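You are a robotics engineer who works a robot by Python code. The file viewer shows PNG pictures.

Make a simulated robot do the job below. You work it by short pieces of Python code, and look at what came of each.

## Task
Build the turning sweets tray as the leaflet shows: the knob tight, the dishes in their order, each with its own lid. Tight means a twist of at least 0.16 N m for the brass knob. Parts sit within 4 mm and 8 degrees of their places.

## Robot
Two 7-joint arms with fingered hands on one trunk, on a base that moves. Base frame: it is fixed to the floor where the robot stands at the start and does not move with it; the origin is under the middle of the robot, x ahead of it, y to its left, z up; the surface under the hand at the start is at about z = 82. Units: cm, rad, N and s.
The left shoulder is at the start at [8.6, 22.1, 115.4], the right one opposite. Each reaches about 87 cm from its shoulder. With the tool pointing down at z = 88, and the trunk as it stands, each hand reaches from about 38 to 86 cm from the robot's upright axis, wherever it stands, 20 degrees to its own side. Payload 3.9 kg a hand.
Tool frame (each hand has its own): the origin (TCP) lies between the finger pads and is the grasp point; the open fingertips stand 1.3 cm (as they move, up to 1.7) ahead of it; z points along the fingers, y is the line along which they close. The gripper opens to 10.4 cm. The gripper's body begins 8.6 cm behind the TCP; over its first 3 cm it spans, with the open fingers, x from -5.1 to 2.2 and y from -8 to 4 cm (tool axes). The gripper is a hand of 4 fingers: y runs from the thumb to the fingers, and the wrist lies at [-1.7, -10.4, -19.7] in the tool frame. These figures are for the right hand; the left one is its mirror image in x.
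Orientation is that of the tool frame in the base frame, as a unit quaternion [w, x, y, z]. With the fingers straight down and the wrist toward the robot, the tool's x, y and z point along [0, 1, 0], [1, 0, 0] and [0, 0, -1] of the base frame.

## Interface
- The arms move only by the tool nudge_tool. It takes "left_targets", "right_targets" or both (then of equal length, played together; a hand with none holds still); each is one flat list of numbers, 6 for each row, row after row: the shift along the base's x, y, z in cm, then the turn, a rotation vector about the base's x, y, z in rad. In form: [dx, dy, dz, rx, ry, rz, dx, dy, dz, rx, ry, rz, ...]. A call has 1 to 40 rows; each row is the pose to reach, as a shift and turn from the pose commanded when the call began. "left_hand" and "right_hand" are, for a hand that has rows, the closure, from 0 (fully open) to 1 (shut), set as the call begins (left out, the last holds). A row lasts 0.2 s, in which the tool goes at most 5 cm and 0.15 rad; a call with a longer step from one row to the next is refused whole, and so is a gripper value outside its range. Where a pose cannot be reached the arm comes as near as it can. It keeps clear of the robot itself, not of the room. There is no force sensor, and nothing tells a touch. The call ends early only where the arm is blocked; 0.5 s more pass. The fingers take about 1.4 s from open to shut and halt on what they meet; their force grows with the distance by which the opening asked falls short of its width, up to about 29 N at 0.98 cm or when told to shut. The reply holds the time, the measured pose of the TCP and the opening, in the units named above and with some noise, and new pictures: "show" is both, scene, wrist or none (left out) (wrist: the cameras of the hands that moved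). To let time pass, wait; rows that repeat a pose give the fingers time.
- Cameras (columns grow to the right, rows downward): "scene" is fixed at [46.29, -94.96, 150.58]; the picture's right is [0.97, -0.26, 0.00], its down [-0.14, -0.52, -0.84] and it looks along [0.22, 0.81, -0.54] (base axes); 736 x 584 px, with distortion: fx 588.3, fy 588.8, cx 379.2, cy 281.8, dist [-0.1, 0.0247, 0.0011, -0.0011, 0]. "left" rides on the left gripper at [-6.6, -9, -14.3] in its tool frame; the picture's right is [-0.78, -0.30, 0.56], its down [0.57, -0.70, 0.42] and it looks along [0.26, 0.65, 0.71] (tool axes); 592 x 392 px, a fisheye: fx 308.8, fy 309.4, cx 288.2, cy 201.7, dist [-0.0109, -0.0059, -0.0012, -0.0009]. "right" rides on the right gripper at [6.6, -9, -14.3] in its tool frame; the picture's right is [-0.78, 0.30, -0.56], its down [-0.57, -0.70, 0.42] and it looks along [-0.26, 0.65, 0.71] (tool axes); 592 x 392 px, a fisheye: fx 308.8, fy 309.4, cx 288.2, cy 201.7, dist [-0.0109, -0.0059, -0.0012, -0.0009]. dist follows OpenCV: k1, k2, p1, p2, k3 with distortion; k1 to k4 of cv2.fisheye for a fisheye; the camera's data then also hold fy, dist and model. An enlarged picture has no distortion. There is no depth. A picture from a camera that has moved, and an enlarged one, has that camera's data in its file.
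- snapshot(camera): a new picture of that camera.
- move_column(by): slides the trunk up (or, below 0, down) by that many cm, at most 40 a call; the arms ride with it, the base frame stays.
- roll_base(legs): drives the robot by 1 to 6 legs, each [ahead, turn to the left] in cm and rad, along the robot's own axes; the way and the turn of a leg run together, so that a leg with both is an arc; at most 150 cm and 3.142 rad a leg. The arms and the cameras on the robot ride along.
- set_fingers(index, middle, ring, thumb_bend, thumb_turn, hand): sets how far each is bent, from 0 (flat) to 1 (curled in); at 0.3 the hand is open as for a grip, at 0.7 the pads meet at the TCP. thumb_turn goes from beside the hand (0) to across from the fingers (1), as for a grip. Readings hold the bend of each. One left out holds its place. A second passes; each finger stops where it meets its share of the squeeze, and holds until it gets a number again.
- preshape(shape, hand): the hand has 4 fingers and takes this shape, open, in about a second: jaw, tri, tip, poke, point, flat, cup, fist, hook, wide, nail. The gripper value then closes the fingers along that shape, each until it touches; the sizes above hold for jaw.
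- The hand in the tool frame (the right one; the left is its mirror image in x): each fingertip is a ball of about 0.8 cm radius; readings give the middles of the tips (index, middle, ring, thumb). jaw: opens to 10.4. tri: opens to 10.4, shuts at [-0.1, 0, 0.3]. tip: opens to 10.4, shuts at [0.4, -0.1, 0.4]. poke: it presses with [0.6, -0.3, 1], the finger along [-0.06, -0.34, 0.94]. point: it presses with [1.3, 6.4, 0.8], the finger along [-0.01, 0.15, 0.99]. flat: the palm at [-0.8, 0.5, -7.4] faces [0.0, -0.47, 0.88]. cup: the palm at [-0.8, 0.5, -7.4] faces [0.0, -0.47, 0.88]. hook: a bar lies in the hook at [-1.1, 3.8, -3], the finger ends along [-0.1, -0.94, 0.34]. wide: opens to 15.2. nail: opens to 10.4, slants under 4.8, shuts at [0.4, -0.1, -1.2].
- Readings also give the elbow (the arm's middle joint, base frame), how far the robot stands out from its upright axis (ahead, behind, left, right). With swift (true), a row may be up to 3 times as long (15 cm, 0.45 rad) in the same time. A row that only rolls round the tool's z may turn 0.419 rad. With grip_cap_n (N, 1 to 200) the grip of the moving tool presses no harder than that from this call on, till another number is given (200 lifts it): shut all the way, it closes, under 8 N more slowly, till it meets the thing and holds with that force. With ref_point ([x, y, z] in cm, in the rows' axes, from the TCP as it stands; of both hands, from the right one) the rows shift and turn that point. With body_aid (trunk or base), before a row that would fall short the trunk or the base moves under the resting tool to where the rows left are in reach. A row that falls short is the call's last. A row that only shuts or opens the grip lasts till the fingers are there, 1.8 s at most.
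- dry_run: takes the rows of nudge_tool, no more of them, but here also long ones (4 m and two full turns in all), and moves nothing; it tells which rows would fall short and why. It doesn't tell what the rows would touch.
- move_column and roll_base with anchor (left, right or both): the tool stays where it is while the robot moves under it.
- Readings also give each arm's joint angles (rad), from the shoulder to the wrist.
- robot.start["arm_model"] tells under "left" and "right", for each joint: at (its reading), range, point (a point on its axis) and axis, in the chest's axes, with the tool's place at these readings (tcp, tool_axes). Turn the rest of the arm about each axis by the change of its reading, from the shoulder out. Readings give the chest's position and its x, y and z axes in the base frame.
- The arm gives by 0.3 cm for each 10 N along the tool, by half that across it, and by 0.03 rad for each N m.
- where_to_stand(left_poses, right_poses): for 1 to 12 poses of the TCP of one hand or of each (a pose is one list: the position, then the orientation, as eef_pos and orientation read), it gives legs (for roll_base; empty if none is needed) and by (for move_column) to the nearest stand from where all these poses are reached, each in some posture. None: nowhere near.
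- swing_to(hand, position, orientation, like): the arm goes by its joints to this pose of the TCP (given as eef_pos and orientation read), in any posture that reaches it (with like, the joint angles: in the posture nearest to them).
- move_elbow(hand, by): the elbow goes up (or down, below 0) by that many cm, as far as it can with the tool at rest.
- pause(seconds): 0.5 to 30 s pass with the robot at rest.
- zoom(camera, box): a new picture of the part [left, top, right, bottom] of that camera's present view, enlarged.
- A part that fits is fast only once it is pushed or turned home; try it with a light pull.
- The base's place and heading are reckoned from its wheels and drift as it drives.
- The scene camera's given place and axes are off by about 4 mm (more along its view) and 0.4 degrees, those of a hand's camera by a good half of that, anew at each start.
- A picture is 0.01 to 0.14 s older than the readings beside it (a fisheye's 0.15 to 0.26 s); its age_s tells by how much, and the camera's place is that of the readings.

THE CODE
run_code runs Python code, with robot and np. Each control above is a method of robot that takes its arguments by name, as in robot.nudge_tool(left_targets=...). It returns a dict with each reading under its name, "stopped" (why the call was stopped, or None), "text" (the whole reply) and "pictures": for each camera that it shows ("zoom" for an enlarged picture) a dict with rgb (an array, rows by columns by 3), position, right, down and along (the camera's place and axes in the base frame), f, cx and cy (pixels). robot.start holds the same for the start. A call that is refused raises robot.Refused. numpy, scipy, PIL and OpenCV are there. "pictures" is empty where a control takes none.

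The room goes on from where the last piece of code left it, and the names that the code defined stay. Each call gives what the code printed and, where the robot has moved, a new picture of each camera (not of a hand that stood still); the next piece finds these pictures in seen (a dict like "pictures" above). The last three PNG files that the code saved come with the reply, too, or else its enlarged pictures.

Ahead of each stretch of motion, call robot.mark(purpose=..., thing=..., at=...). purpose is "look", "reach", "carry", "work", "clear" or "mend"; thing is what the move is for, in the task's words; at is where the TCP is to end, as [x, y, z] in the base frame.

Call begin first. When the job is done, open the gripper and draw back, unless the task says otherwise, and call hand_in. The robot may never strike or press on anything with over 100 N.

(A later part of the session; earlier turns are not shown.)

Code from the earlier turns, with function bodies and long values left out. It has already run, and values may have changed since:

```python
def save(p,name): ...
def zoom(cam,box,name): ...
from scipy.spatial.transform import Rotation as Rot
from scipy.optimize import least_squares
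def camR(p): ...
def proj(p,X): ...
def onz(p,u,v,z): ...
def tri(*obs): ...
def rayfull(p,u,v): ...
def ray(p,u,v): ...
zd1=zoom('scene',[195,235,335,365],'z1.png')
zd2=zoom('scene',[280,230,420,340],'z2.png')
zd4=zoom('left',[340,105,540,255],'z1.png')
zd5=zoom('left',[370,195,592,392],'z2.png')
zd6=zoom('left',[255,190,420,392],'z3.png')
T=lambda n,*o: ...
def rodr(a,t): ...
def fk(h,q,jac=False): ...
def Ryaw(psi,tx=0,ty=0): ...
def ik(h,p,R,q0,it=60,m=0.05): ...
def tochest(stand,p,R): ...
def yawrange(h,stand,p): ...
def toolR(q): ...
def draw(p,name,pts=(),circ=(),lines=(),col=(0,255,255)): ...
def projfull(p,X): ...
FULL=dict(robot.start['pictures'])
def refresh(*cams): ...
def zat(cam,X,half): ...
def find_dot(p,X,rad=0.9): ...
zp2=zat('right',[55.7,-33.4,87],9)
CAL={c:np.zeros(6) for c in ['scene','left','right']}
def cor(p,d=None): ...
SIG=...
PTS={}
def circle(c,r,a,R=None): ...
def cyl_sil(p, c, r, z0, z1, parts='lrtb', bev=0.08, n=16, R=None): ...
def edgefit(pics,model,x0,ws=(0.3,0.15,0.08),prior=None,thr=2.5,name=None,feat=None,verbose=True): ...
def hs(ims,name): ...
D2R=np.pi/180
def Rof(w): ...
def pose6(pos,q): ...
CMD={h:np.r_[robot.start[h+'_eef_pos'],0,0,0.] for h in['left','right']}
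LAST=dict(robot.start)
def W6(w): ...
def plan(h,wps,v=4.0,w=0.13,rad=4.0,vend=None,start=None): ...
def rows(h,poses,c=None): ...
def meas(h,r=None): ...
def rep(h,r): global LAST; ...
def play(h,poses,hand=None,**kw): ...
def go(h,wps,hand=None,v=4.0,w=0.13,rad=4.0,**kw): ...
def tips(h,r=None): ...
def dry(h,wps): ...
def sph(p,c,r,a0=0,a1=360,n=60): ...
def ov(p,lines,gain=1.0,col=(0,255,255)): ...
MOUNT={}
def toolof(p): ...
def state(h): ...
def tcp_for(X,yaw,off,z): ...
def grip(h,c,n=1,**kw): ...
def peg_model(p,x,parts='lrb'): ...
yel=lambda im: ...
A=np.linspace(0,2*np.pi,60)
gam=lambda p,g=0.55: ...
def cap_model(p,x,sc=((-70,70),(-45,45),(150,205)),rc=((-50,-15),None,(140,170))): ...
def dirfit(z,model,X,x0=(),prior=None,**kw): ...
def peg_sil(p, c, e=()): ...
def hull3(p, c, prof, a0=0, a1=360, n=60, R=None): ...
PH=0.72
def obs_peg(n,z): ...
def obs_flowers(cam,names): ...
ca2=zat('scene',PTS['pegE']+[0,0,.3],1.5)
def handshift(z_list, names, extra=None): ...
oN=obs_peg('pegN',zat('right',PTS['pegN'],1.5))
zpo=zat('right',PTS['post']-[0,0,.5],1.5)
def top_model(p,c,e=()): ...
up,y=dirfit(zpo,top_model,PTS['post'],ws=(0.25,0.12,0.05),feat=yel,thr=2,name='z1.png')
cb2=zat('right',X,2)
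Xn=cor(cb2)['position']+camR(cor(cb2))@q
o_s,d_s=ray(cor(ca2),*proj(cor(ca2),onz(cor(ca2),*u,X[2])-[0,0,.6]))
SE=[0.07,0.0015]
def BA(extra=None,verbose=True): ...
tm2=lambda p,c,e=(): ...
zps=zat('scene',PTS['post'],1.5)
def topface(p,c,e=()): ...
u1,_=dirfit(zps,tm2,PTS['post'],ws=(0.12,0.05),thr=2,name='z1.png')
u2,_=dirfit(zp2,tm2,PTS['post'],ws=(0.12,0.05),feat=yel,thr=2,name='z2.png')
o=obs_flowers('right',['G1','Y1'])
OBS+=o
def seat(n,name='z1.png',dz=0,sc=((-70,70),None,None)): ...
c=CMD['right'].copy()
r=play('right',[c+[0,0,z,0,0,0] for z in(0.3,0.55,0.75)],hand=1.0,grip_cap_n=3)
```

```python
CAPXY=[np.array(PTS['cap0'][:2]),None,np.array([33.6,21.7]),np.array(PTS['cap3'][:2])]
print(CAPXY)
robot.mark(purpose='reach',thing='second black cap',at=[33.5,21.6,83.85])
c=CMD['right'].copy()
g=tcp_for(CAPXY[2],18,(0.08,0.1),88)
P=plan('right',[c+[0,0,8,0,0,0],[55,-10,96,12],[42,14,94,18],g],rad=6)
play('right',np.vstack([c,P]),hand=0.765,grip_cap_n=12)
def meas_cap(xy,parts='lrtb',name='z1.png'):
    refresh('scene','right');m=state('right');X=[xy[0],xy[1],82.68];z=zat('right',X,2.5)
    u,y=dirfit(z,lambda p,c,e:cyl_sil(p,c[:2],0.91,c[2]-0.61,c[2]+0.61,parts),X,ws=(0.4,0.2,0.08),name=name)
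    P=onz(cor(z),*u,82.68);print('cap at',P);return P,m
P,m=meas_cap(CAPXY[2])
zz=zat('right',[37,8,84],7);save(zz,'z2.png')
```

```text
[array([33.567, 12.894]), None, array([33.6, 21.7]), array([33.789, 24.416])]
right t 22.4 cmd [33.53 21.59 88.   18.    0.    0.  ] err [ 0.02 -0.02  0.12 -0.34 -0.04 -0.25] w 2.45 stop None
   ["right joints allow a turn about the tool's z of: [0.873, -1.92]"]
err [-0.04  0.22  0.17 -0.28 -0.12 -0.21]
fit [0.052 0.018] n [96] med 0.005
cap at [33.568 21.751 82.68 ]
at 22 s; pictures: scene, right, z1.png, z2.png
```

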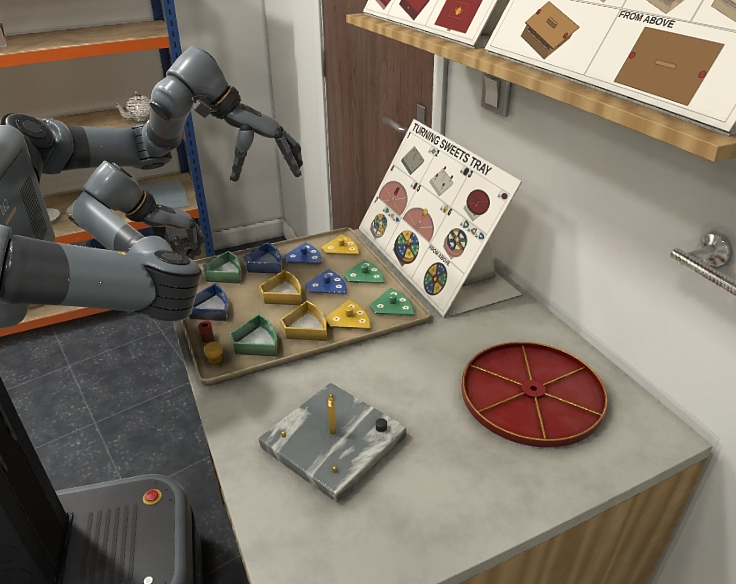

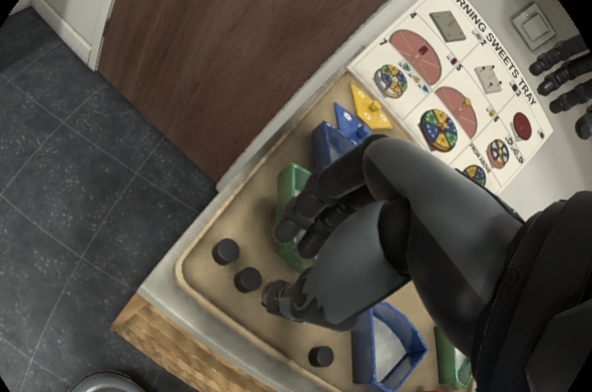

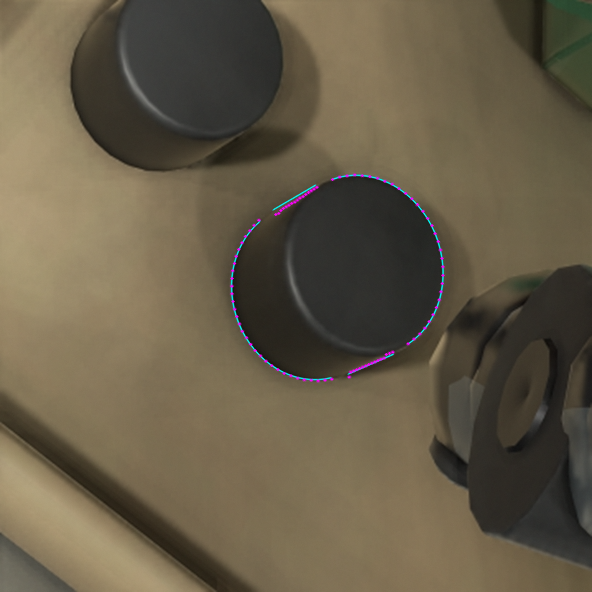

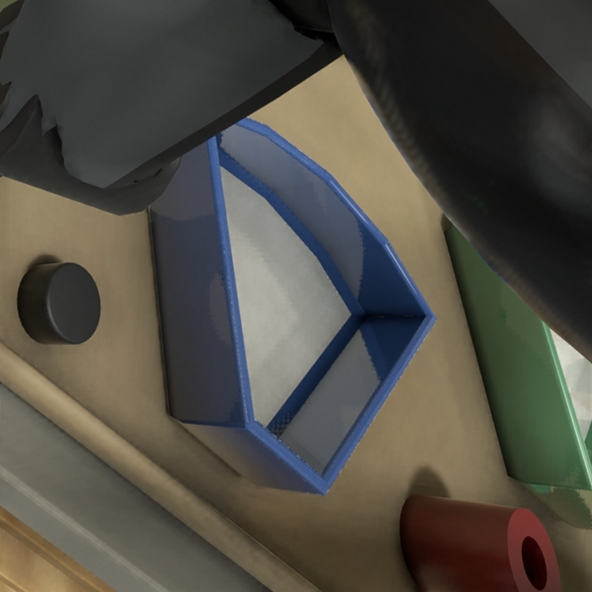

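```python
MOUNT['right']=(np.array([6.6,-9.07,-14.35]),MOUNT['right'][1]);MOUNT['left']=(np.array([-6.55,-9.07,-14.32]),MOUNT['left'][1])
for z,c in[(zd1,'scene'),(zd2,'scene'),(zd4,'left'),(zd5,'left'),(zd6,'left')]:z['cam']=c;z['ep']=0
T=lambda n,*o: print(n,*tri(*[(cor(a),b,c) for a,b,c in o]))
T('Y1 oR',(zd1,645,420),(zd4,446,280));T('Y1 oL',(zd1,559,294),(zd4,281,417));T('Y1 iR',(zd1,460,414),(zd4,527,412));T('Y1 iL',(zd1,440,377),(zd4,471,455))
for n,pts in dict(G2=[(255,170),(203,73),(98,165),(84,137)]).items():
    print(n,[onz(cor(zd1),*p,84.85).round(2) for p in pts])
print('B1',[onz(cor(zz),*p,84.85).round(2) for p in[(436,318),(210,135),(325,492),(247,428)]])
```

```text
Y1 oR [59.529 -8.94  84.903] [0.12, 0.12]
Y1 oL [57.684  1.582 84.693] [0.06, 0.06]
Y1 iR [52.236 -6.34  84.842] [0.051, 0.051]
Y1 iL [51.752 -3.404 84.777] [0.062, 0.062]
G2 [array([45.33, 15.79, 84.85]), array([43.41, 26.16, 84.85]), array([38.05, 18.29, 84.85]), array([37.44, 21.19, 84.85])]
B1 [array([41.54,  2.68, 84.85]), array([39.28, 12.44, 84.85]), array([34.41,  5.46, 84.85]), array([33.92,  8.3 , 84.85])]
at 22 s; pictures: none, as the robot has not moved
```

```python
P,m=meas_cap(CAPXY[3])
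def pick_cap(P,m,yaw,z=83.87):
    g=np.array(tcp_for(P,yaw,(0.08,0.1),z));e=(m-CMD['right'])[:2]*0.5;g[:2]-=e
    go('right',[[g[0],g[1],85.8,yaw],g],v=2.0,rad=1.2)
    r=play('right',[CMD['right']]*3,hand=1.0,grip_cap_n=12);print(r['right_fingertips'])
    robot.mark(purpose='carry',thing='black cap',at=TARGET)
TARGET=[54.7,-40.2,85.5]
robot.mark(purpose='reach',thing='second black cap',at=[33.7,24.3,83.87])
pick_cap(P,m,18)
refresh('scene','right');state('right')
b=zat('right',[P[0],P[1],83],2.5);save(gam(b),'z1.png')
```

```text
err [-0.05  0.09  0.22 -0.28 -0.12 -0.21]
fit [ 0.012 -0.036] n [96] med 0.004
cap at [33.752 24.397 82.68 ]
right t 23.8 cmd [33.71 24.25 83.87 18.    0.    0.  ] err [ 0.05 -0.02  0.05 -0.34 -0.04 -0.25] w 2.45 stop None
   ["right joints allow a turn about the tool's z of: [0.698, -2.793]"]
right t 25.3 cmd [33.71 24.25 83.87 18.    0.    0.  ] err [-0.02  0.13 -0.08 -0.34 -0.04 -0.25] w 0.86 stop None
   ["right joints allow a turn about the tool's z of: [0.698, -2.793]"]
[[0.82, 1.05, 0.47], [-1.08, 1.09, 0.42], [-2.97, -0.72, -5.89], [0.01, -1.54, 0.32]]
err [ 0.18  0.21 -0.04 -0.42 -0.17  0.01]
at 25 s; pictures: scene, right, z1.png
```

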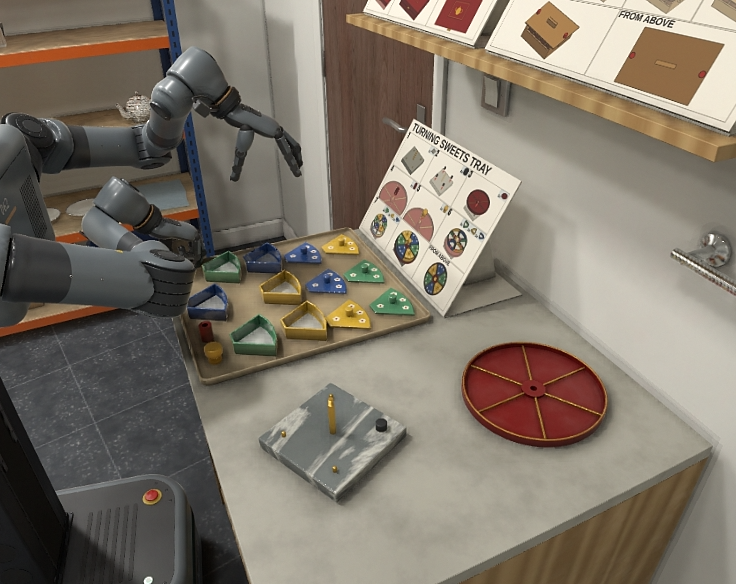

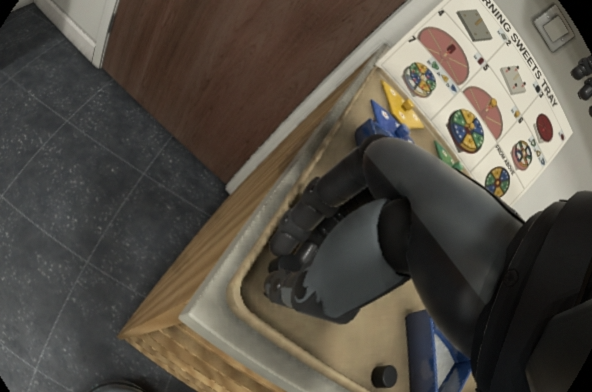

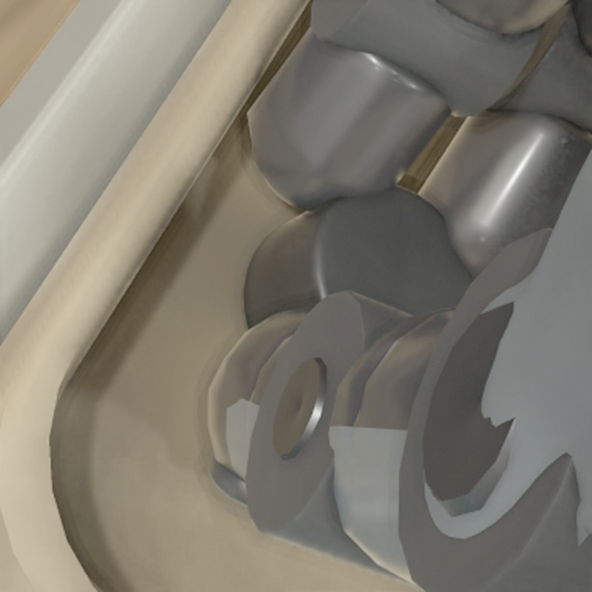

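```python
c=CMD['right'].copy()
g=tcp_for(PTS['pegS'],5,(-0.25,0.0),87.1)
go('right',[c+[0,0,7,0,0,0],[44,10,95,15],[54,-14,96,8],[g[0],g[1],95,5],g],rad=5)
print(LAST['right_fingertips'])
def shifted(z,e):
    zc=cor(z);q=dict(zc);q['position']=zc['position']+e[:3];R=Rot.from_rotvec(e[3:]).as_matrix()@camR(zc);q['right'],q['down'],q['along']=R.T;return q
def inview(cam,X,m=8):
    u=projfull(FULL[cam],X)[0];H,W=FULL[cam]['rgb'].shape[:2];return m<u[0]<W-m and m<u[1]<H-m
def locate(names):
    ob=[];nm=[]
    for n in names:
        if not inview('right',PTS[n]):print('not in view',n);continue
        z=zat('right',PTS[n],1.5)
        if n=='post':u,y=dirfit(z,top_model,PTS[n],ws=(0.25,0.12,0.05),feat=yel,thr=2,verbose=False)
        else:u=obs_peg(n,z)[2]
        ob.append((z,u));nm.append(n);print(n,'seen off by',(onz(cor(z),*u,PTS[n][2])-PTS[n]).round(2))
    return ob,nm
def held_cap(m,refs,off=(-0.25,0,1.1),name='z1.png',rc=((-70,-30),None,(-150,-125))):
    ob,nm=locate(refs);e=handshift(ob,nm);print('e',e.round(3))
    X=m[:3]+Rof(m)@np.array(off);a=zat('scene',X,1.8);b=zat('right',X,1.8);pb_=gam(shifted(b,e));pa_=gam(cor(a))
    va=X-pa_['position'];vb=X-pb_['position'];n=np.cross(va,vb);n/=np.linalg.norm(n)
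    x=edgefit([pa_,pb_],lambda p,x:cap_model(p,np.r_[x[:3]+(x[5]*n if p['cam']=='right' else 0),x[3:5]],sc=((-70,70),None,None),rc=rc),[*X,0,0,0],ws=(0.3,0.15,0.08,0.05),thr=1.5,name=name,prior=lambda x:[x[3]/0.05,x[4]/0.05,x[5]/0.15])
    B=x[:3]+0.3*x[5]*n-Rot.from_rotvec([x[3],x[4],0]).as_matrix()[:,2]*0.6;print('cap bottom',B,'in tool',Rof(m).T@(B-m[:3]));return B
refresh('scene','right');m=state('right')
B=held_cap(m,['pegW','post','pegN']);print(PTS['pegS']-B)
```

```text
right t 30.4 cmd [ 54.66 -40.21  87.1    5.     0.     0.  ] err [-0.14 -0.37 -0.04  0.03  0.    0.  ] w 0.76 stop None
   ["right joints allow a turn about the tool's z of: [2.443, -0.175]"]
[[0.72, 0.88, 0.42], [-1.11, 1.14, 0.5], [-2.95, -0.49, -6.4], [-0.1, -1.44, 0.39]]
err [-0.1  -0.15  0.02 -0.07 -0.07  0.05]
pegW seen off by [0.04 0.15 0.  ]
post seen off by [-0.02  0.12  0.  ]
pegN seen off by [0.02 0.1  0.  ]
e [-0.055 -0.137  0.073 -0.001 -0.     0.001]
fit [ 54.514 -40.961  85.942   0.003   0.006  -0.138] n [44, 21] med 0.003
cap bottom [ 54.546 -40.945  85.358] in tool [-0.582 -0.067  1.766]
[ 0.136  0.481 -0.766]
at 30 s; pictures: scene, right, z1.png
```

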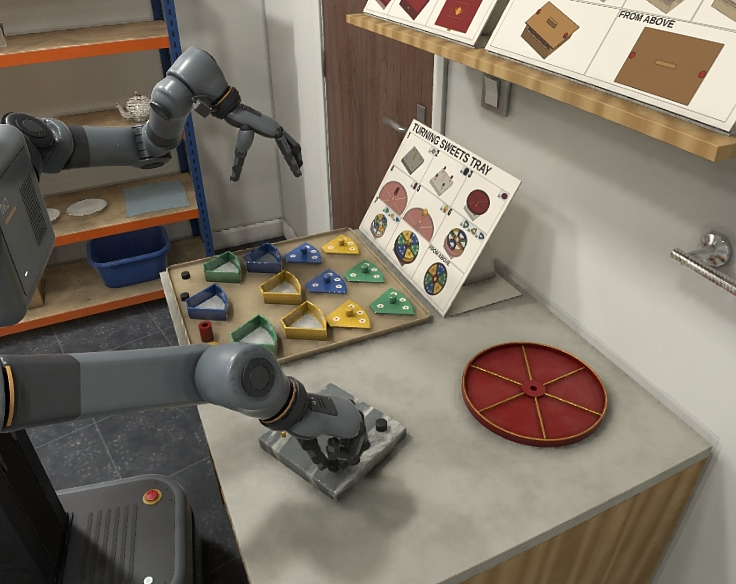

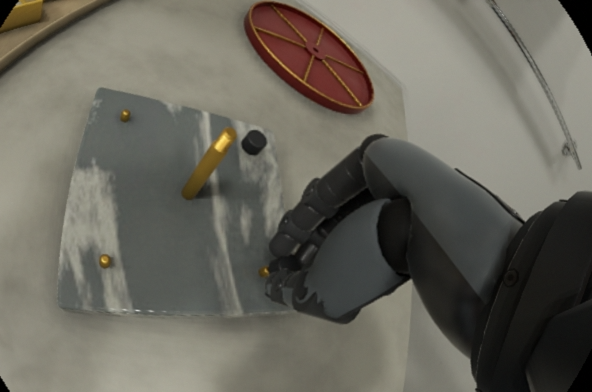

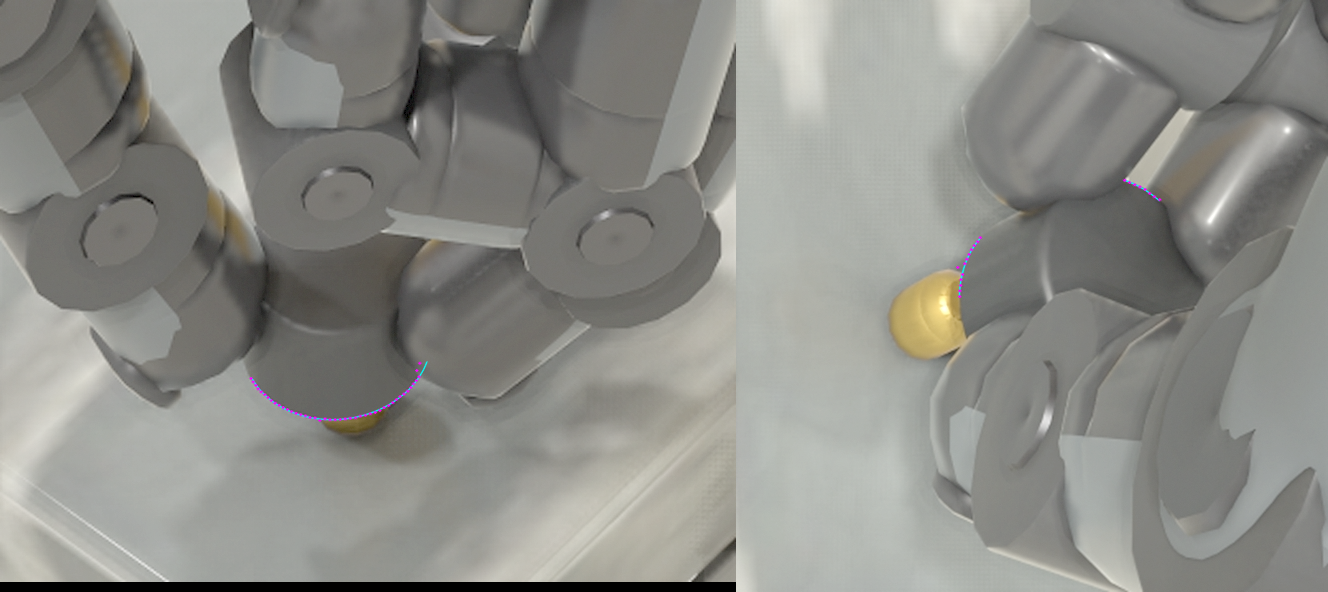

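```python
ob,nm=locate(['pegW','post','pegN']);e=handshift(ob,nm)
a=zat('scene',B,1.5);b=zat('right',B,1.5);pa_=cor(a);pb_=shifted(b,e)
prof=[(-PH,0.34),(-0.22,0.34),(-0.12,0.31),(-0.04,0.24),(0,0.17)]
cprof=[(0,0.82),(0.03,0.88),(0.08,0.9),(1.12,0.9),(1.17,0.88),(1.2,0.82)]
hs([ov(gam(p),[hull3(p,PTS['pegS'],prof),hull3(p,B,cprof),circle(B+[0,0,1.17],0.87,A)]) for p in(pa_,pb_)],'z1.png')
```

```text
pegW seen off by [0.04 0.15 0.  ]
post seen off by [-0.02  0.12  0.  ]
pegN seen off by [0.02 0.1  0.  ]
at 30 s; pictures: z1.png
```

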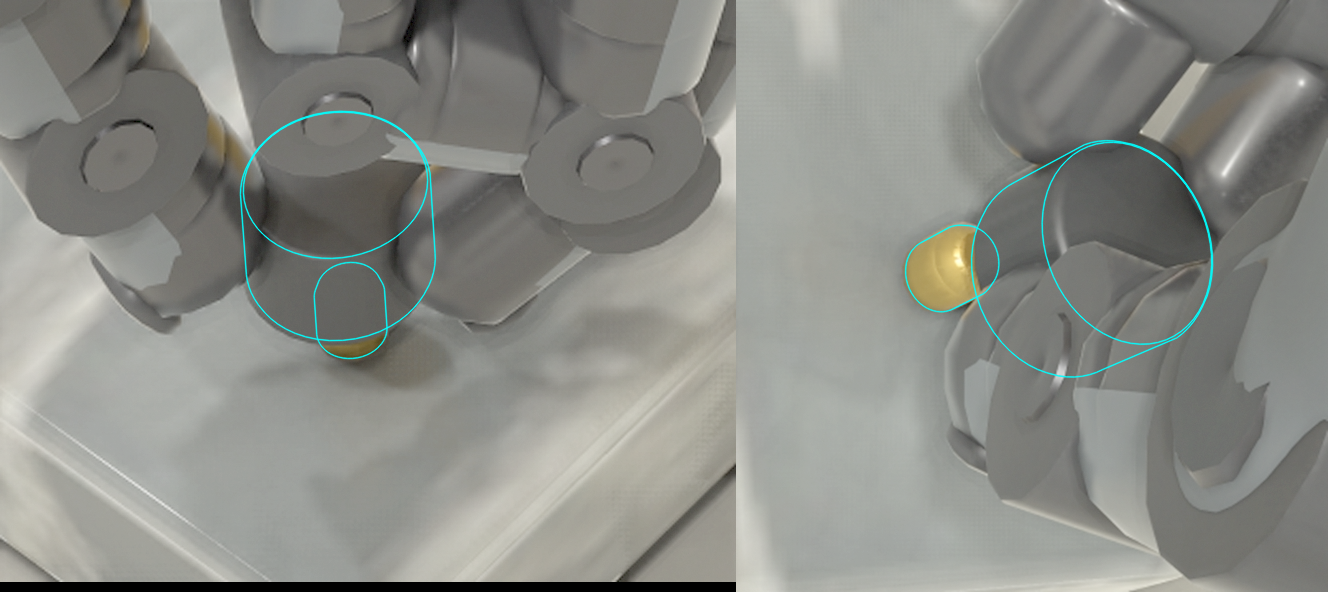

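```python
def held_cap(m,refs,off=(-0.45,0,1.1),name='z1.png',rc=((-65,-25),None,(-150,-128))):
    ob,nm=locate(refs);e=handshift(ob,nm);print('e',e.round(3))
    X=m[:3]+Rof(m)@np.array(off);a=zat('scene',X,1.6);b=zat('right',X,1.6);pb_=gam(shifted(b,e));pa_=gam(cor(a))
    x=edgefit([pa_,pb_],lambda p,x:cap_model(p,x,sc=((-65,65),None,None),rc=rc),[*X,0,0],ws=(0.3,0.15,0.08,0.05),thr=1.5,prior=lambda x:[x[3]/0.15,x[4]/0.15])
    R=Rot.from_rotvec([x[3],x[4],0]).as_matrix();B=x[:3]-R[:,2]*0.6;print('cap bottom',B,'in tool',Rof(m).T@(B-m[:3]),'axis',R[:,2])
    hs([ov(p,[hull3(p,B,cprof,R=R),circle(B+R[:,2]*1.17,0.85,A,R)]) for p in(pa_,pb_)],name);return B,R
B,Rc=held_cap(m,['pegW','post','pegN']);print(PTS['pegS']-B)
```

```text
pegW seen off by [0.04 0.15 0.  ]
post seen off by [-0.02  0.12  0.  ]
pegN seen off by [0.02 0.1  0.  ]
e [-0.055 -0.138  0.073 -0.001 -0.     0.001]
fit [ 54.527 -40.918  85.887   0.015   0.04 ] n [41, 16] med 0.003
cap bottom [ 54.503 -40.909  85.287] in tool [-0.542 -0.106  1.837] axis [ 0.04  -0.015  0.999]
[ 0.178  0.445 -0.695]
at 30 s; pictures: z1.png
```

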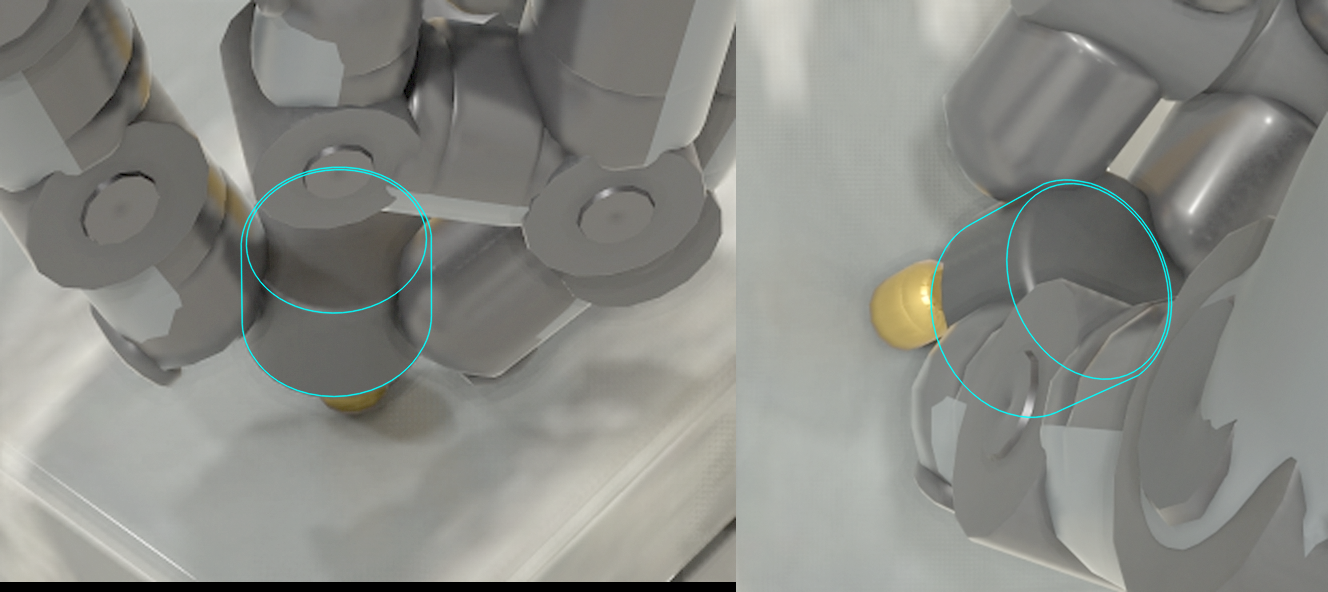

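```python
BE=PTS['pegE']-[0,0,PH]
a2=zat('scene',BE+[0,0,.6],1.5);b2=zat('right',BE+[0,0,.6],1.5)
hs([ov(gam(p),[hull3(p,BE,cprof),circle(BE+[0,0,1.17],0.87,A)]) for p in(cor(a2),shifted(b2,e))],'z1.png')
hs([gam(a2),gam(b2)],'z2.png')
x=edgefit([cor(a2),shifted(b2,e)],lambda p,x:cyl_sil(p,x[:2],x[2],x[3],x[4]),[*BE[:2],0.91,BE[2],BE[2]+1.3],name='z3.png');print(PTS['pegE'])
```

```text
fit [ 63.156 -34.384   0.897  83.813  85.181] n [96, 96] med 0.005
[ 63.183 -34.356  84.594]
at 30 s; pictures: z1.png, z2.png, z3.png
```

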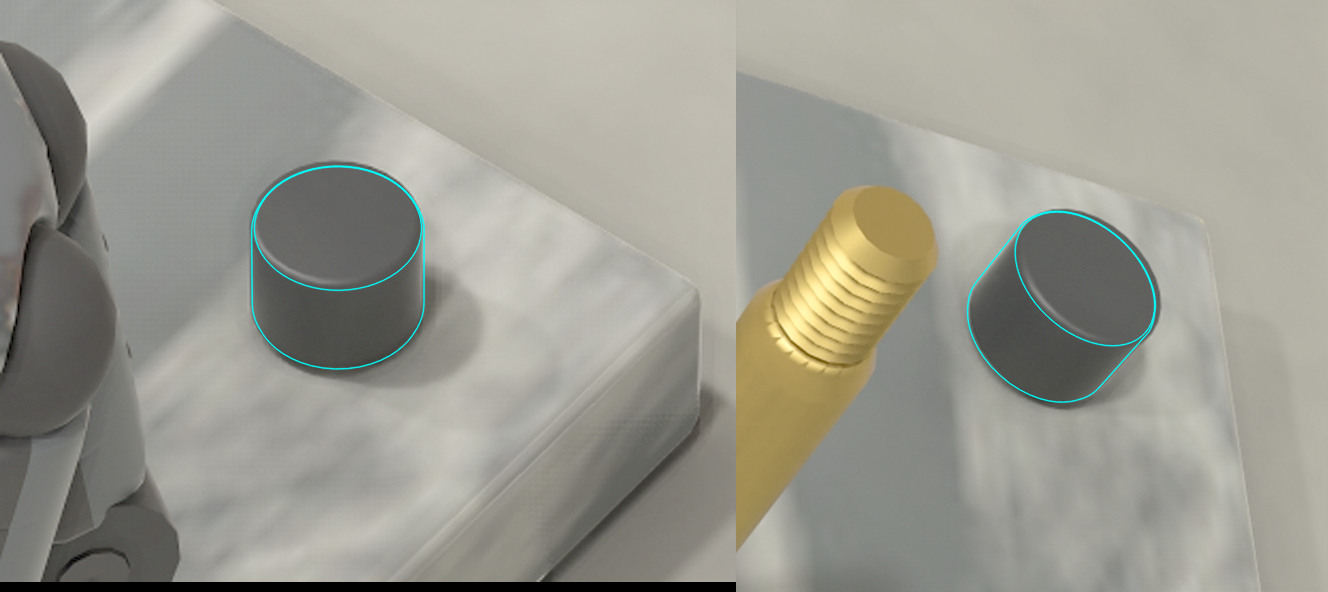

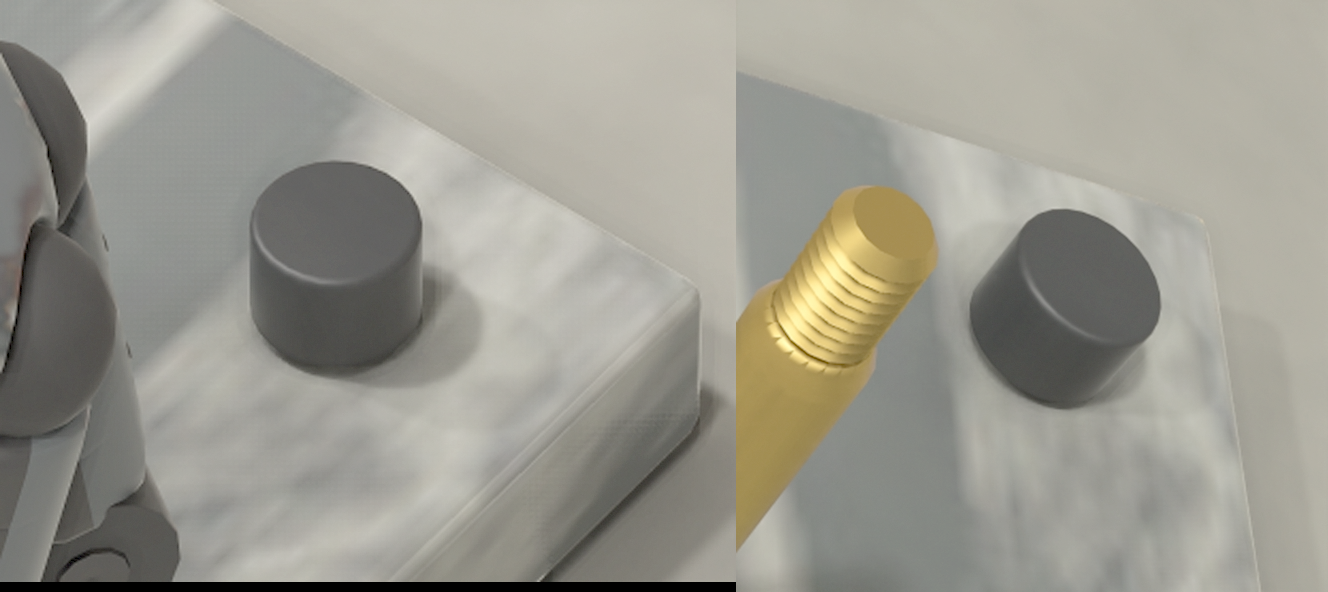

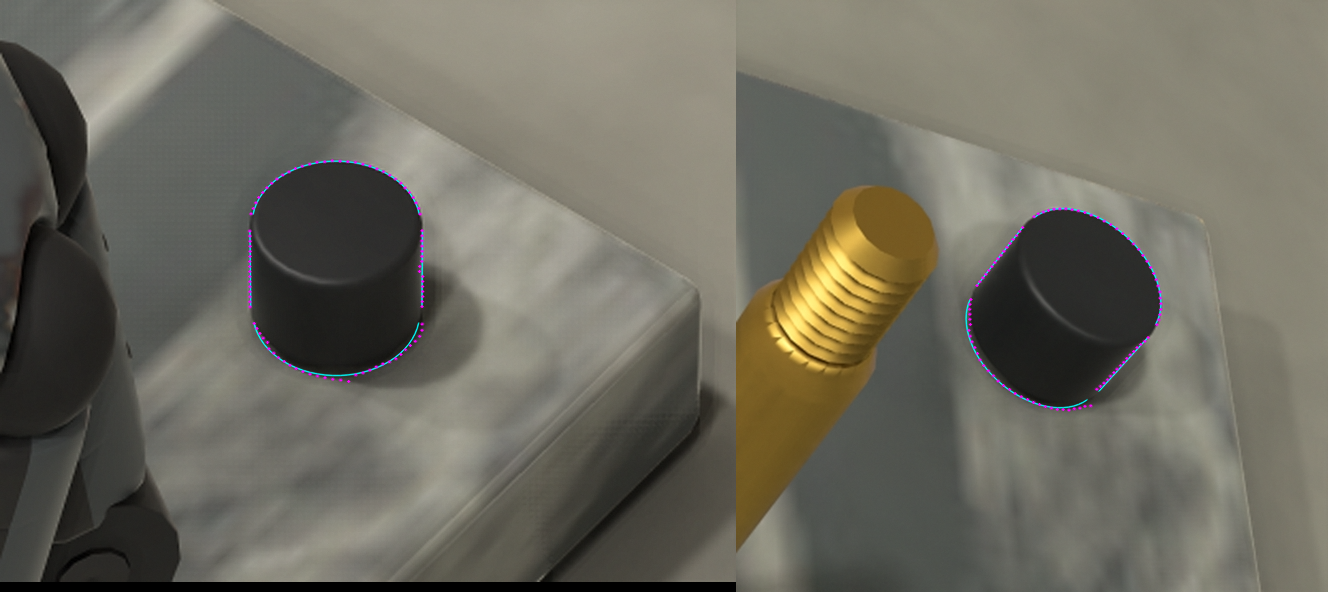

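```python
CH=1.28
cprof=[(0,0.82),(0.025,0.875),(0.08,0.9),(CH-.08,0.9),(CH-.025,0.875),(CH,0.82)]
def cap_model(p,x,sc=((-70,70),None,None),rc=((-70,-40),None,(-150,-128))):
    c=np.array(x[:3]);R=Rot.from_rotvec([x[3],x[4],0]).as_matrix();v=np.array(p['position'])-c;a0=np.arctan2(v[1],v[0])
    rg=sc if p['cam']=='scene' else rc;out=[]
    for k,(z,r) in zip(rg,[(0.025,0.877),(CH-.03,0.85),(CH-.025,0.877)]):
        if k is not None:out.append(circle([0,0,z],r,a0+np.linspace(k[0],k[1],max(8,int((k[1]-k[0])/3)))*D2R)@R.T+c)
    return out
def held_cap(m,refs,off=(-0.55,-0.05,1.75),name='z1.png',rc=((-70,-40),None,(-150,-128)),sc=((-65,65),None,None)):
    ob,nm=locate(refs);e=handshift(ob,nm);print('e',e.round(3))
    X=m[:3]+Rof(m)@np.array(off);a=zat('scene',X+[0,0,.5],1.6);b=zat('right',X+[0,0,.5],1.6);pb_=gam(shifted(b,e));pa_=gam(cor(a))
    x=edgefit([pa_,pb_],lambda p,x:cap_model(p,x,sc=sc,rc=rc),[*X,0,0],ws=(0.25,0.12,0.06,0.05),thr=1.5,prior=lambda x:[x[3]/0.15,x[4]/0.15])
    R=Rot.from_rotvec([x[3],x[4],0]).as_matrix();B=x[:3];print('cap bottom',B,'in tool',Rof(m).T@(B-m[:3]),'axis',R[:,2])
    hs([ov(p,[hull3(p,B,cprof,R=R),circle(B+R[:,2]*(CH-.02),0.85,A,R)]) for p in(pa_,pb_)],name);return B,R
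B,Rc=held_cap(m,['pegW','post','pegN']);print(PTS['pegS']-B)
```

```text
pegW seen off by [0.04 0.15 0.  ]
post seen off by [-0.02  0.12  0.  ]
pegN seen off by [0.02 0.1  0.  ]
e [-0.055 -0.138  0.073 -0.001 -0.     0.001]
fit [ 54.499 -40.96   85.325   0.009   0.03 ] n [42, 10] med 0.003
cap bottom [ 54.499 -40.96   85.325] in tool [-0.593 -0.114  1.799] axis [ 0.03  -0.009  1.   ]
[ 0.182  0.496 -0.733]
at 30 s; pictures: z1.png
```

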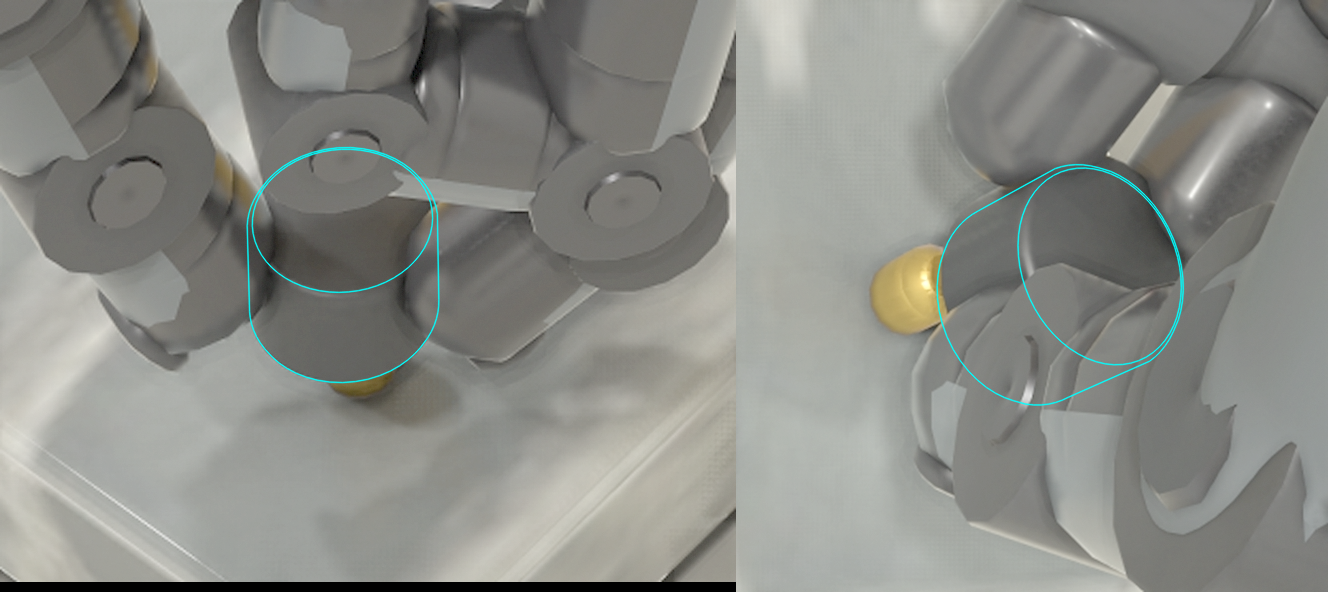

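```python
c=CMD['right'].copy();d=PTS['pegS']-B
play('right',[c+[d[0]*.6,d[1]*.6,-0.2,0,0,0],c+[d[0],d[1],d[2]+0.2,0,0,0]])
refresh('scene','right');m=state('right')
B,Rc=held_cap(m,['pegW','post','pegN']);print(PTS['pegS']-B)
```

```text
right t 31.2 cmd [ 54.84 -39.72  86.57   5.     0.     0.  ] err [-0.1  -0.15  0.09  0.11  0.    0.  ] w 0.76 stop None
   ["right joints allow a turn about the tool's z of: [2.443, -0.175]"]
err [-0.15 -0.23 -0.    0.07 -0.02 -0.02]
pegW seen off by [-0.05 -0.01  0.  ]
post seen off by [ 0.04 -0.02  0.  ]
pegN seen off by [-0.02  0.01  0.  ]
e [ 0.054  0.019 -0.091  0.    -0.001 -0.   ]
fit [ 54.729 -40.273  84.693   0.002   0.076] n [41, 18] med 0.004
cap bottom [ 54.729 -40.273  84.693] in tool [-0.328  0.007  1.872] axis [ 0.076 -0.002  0.997]
[-0.048 -0.19  -0.101]
at 31 s; pictures: scene, right, z1.png
```

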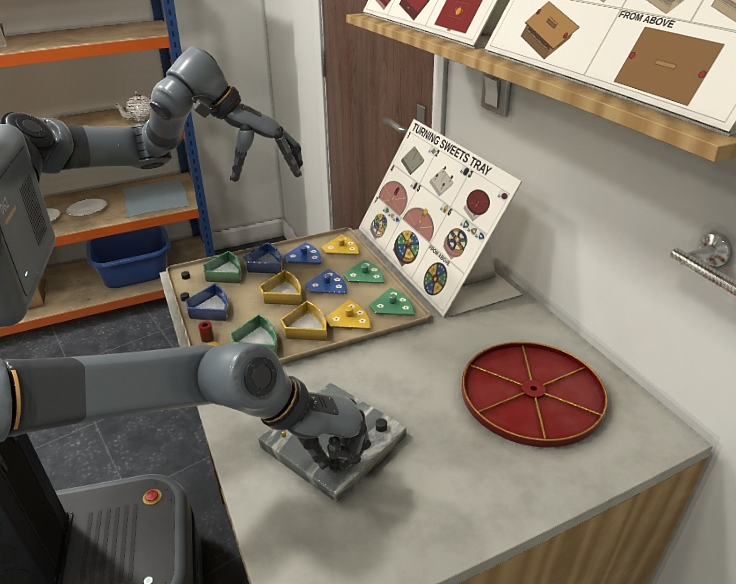

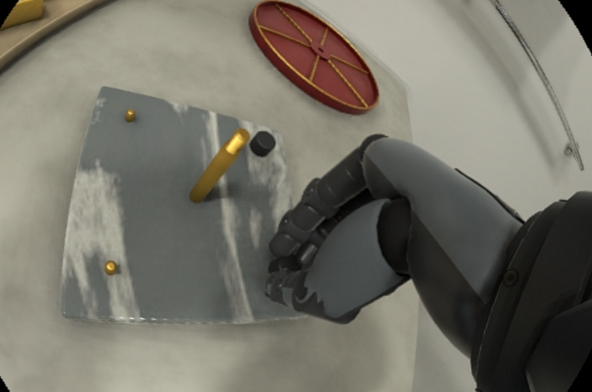

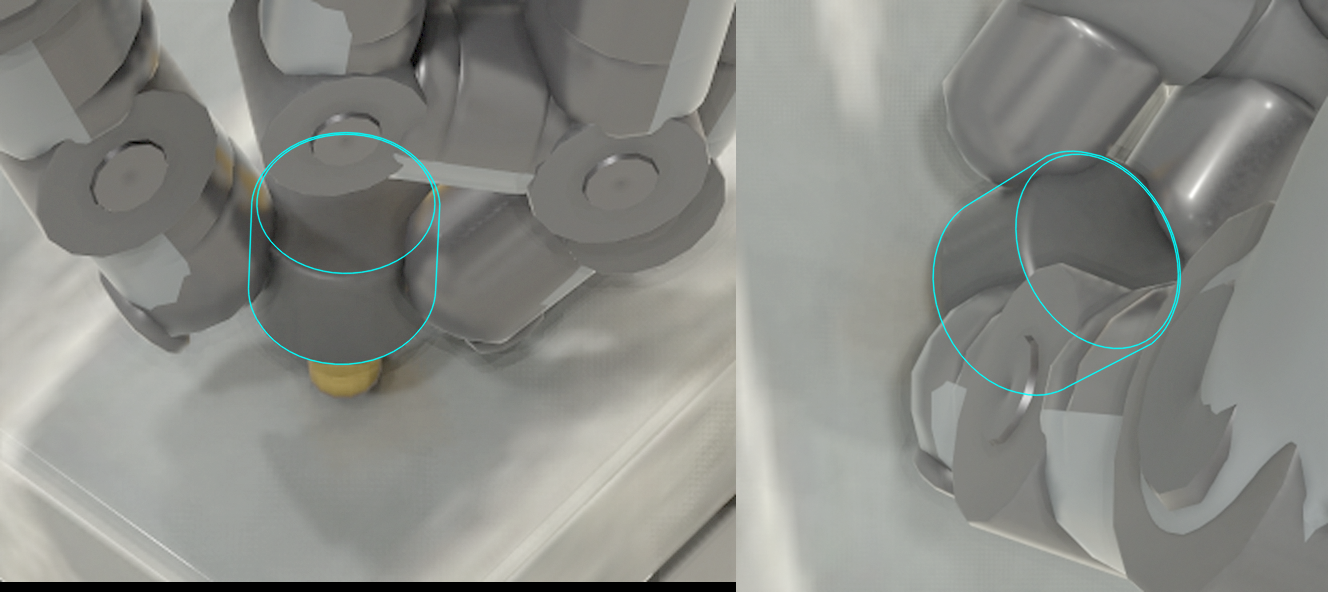

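```python
robot.mark(purpose='work',thing='press second black cap on its peg',at=[54.8,-39.8,85.2])
c=CMD['right'].copy()+[-0.05,-0.1,0,0,0,0]
r=play('right',[c+[0,0,-z,0,0,0] for z in(0.15,0.4,0.7,1.0,1.25,1.4,1.4)]);print(r['right_fingertips'])
refresh('scene','right');state('right')
def seat(n,name='z1.png'):
    Bn=PTS[n]-[0,0,PH];z=zat('scene',Bn+[0,0,.6],1.5);p=gam(cor(z))
    hs([ov(p,[hull3(p,Bn+[0,0,.03],cprof),circle(Bn+[0,0,CH+.01],0.85,A)]),p],name);return z
z=seat('pegS')
```

```text
right t 32.7 cmd [ 54.79 -39.82  85.17   5.     0.     0.  ] err [-0.01 -0.11  0.42  0.11 -0.24 -0.09] w 0.77 stop None
   ["right joints allow a turn about the tool's z of: [2.443, -0.175]"]
[[0.68, 0.85, 0.41], [-1.08, 0.98, 0.41], [-2.95, -0.49, -6.4], [0.06, -1.5, 0.23]]
err [-0.03 -0.13  0.61 -0.12 -0.3  -0.09]
at 33 s; pictures: scene, right, z1.png
```

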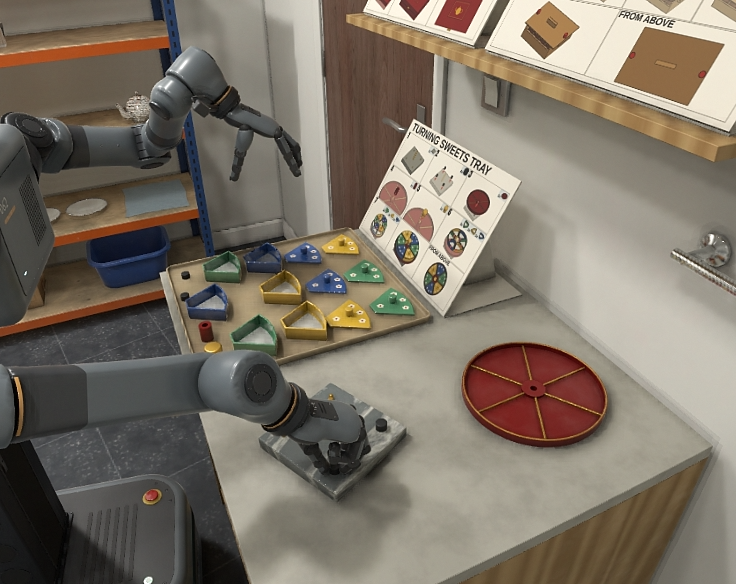

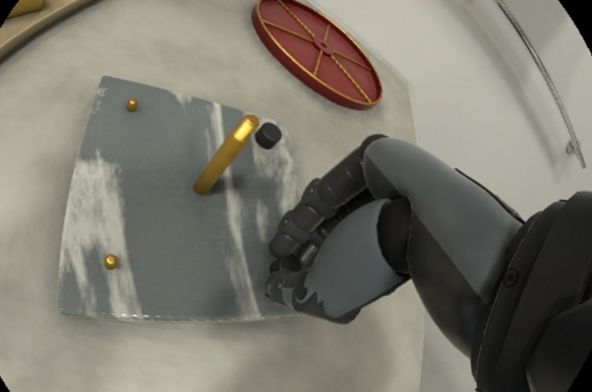

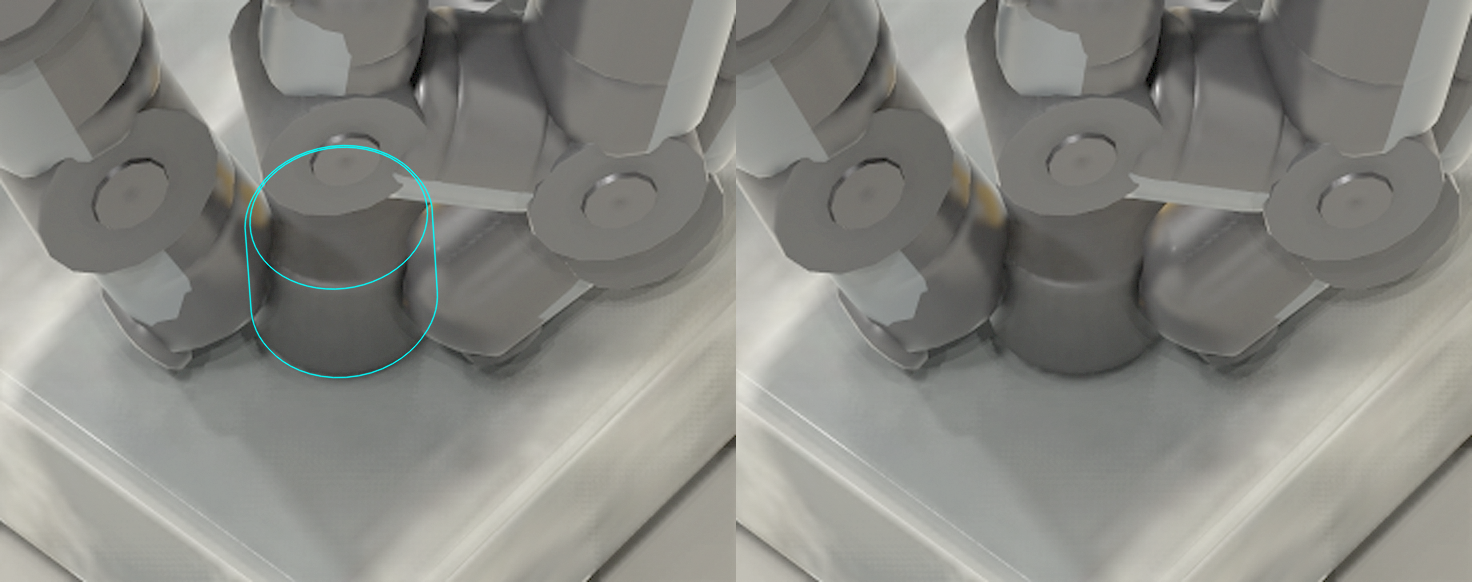

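```python
c=CMD['right'].copy()
r=play('right',[c+[0,0,z,0,0,0] for z in(0.35,0.65,0.9)],hand=1.0,grip_cap_n=3);print(r['right_fingertips'])
refresh('scene','right');state('right')
z=seat('pegS')
```

```text
right t 33.8 cmd [ 54.79 -39.82  86.07   5.     0.     0.  ] err [ 0.17 -0.12 -0.01  0.11  0.    0.  ] w 0.87 stop None
   ["right joints allow a turn about the tool's z of: [2.443, -0.175]"]
[[0.78, 0.96, 0.38], [-1.09, 1.11, 0.39], [-3.01, -0.47, -6.19], [-0.04, -1.58, 0.29]]
err [ 0.14  0.02  0.18  0.02 -0.11  0.03]
at 34 s; pictures: scene, right, z1.png
```

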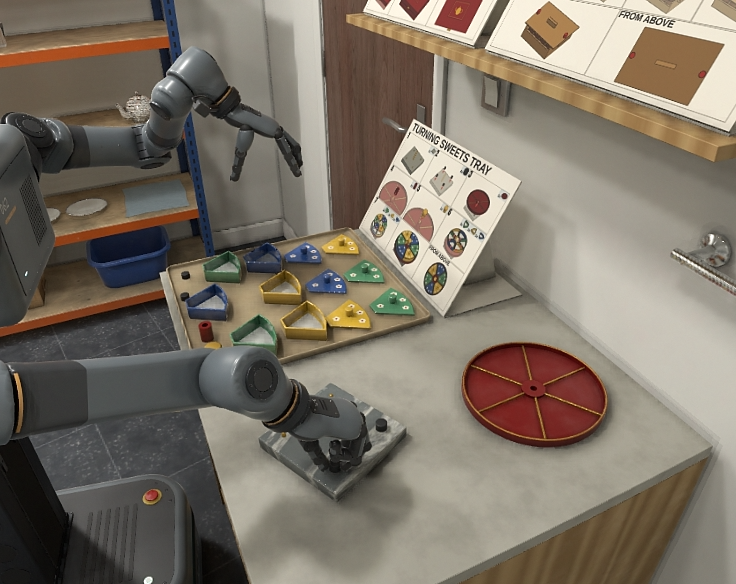

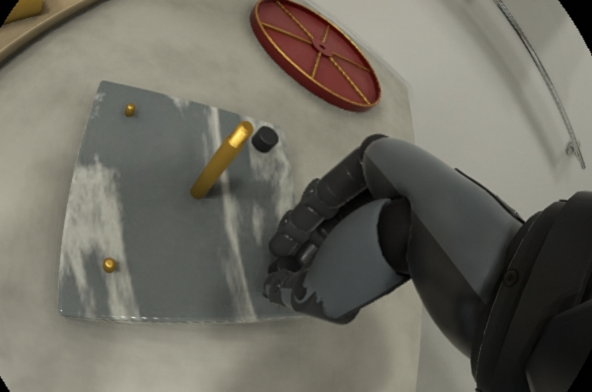

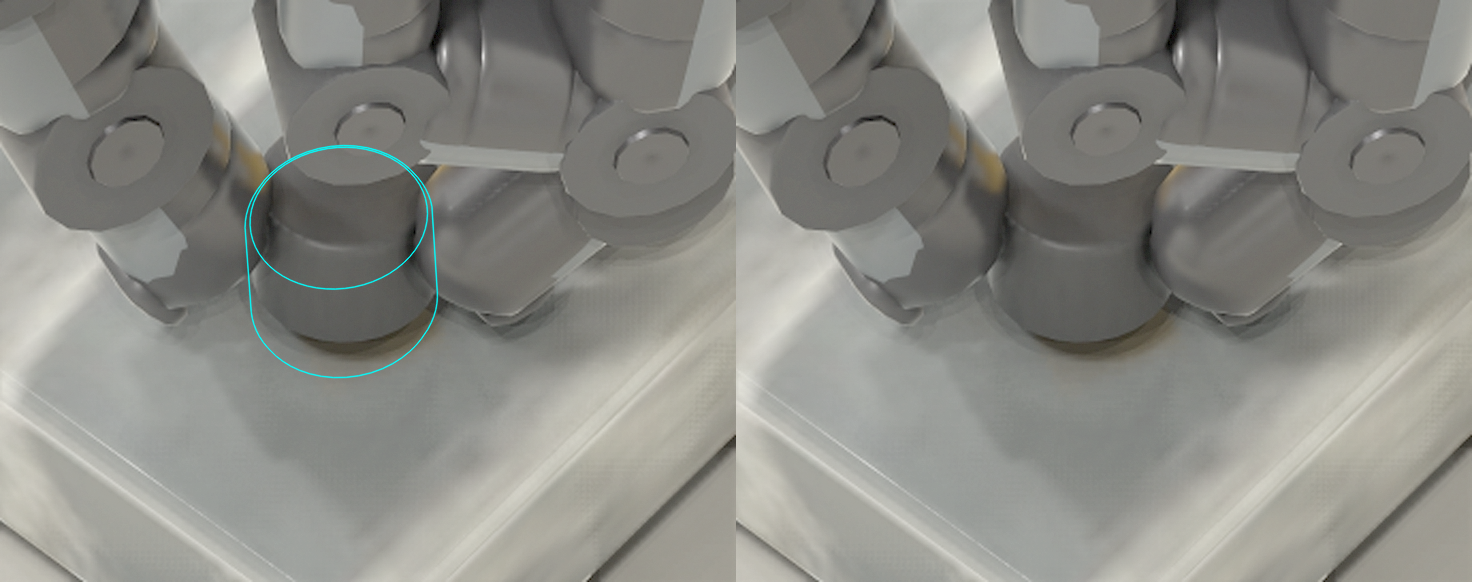

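```python
robot.mark(purpose='mend',thing='second black cap, freed by the pull',at=[54.75,-39.85,85.0])
c=CMD['right'].copy()
r=play('right',[c+[0,0,z,0,0,0] for z in(0.2,0.6,0.8)],hand=1.0,grip_cap_n=18);print(r['right_fingertips'])
refresh('scene','right');m=state('right')
B,Rc=held_cap(m,['pegW','post','pegN'],off=(-0.5,-0.05,1.8));print(PTS['pegS']-B)
```

```text
right t 34.7 cmd [ 54.79 -39.82  86.87   5.     0.     0.  ] err [ 0.16 -0.03  0.1   0.11 -0.16 -0.01] w 0.62 stop None
   ["right joints allow a turn about the tool's z of: [2.443, -0.175]"]
[[0.82, 0.9, 0.46], [-1.12, 1.09, 0.53], [-3.05, -0.4, -6.32], [0.02, -1.4, 0.36]]
err [ 0.12  0.09  0.01  0.04 -0.12  0.05]
pegW seen off by [0.15 0.17 0.  ]
post seen off by [0.37 0.13 0.  ]
pegN seen off by [0.28 0.25 0.  ]
e [-0.091 -0.114 -0.243 -0.001  0.    -0.   ]
fit [ 54.784 -40.274  84.916  -0.151   0.22 ] n [43, 18] med 0.008
cap bottom [ 54.784 -40.274  84.916] in tool [-0.53  -0.181  1.957] axis [0.217 0.15  0.965]
[-0.103 -0.19  -0.324]
at 35 s; pictures: scene, right, z1.png
```

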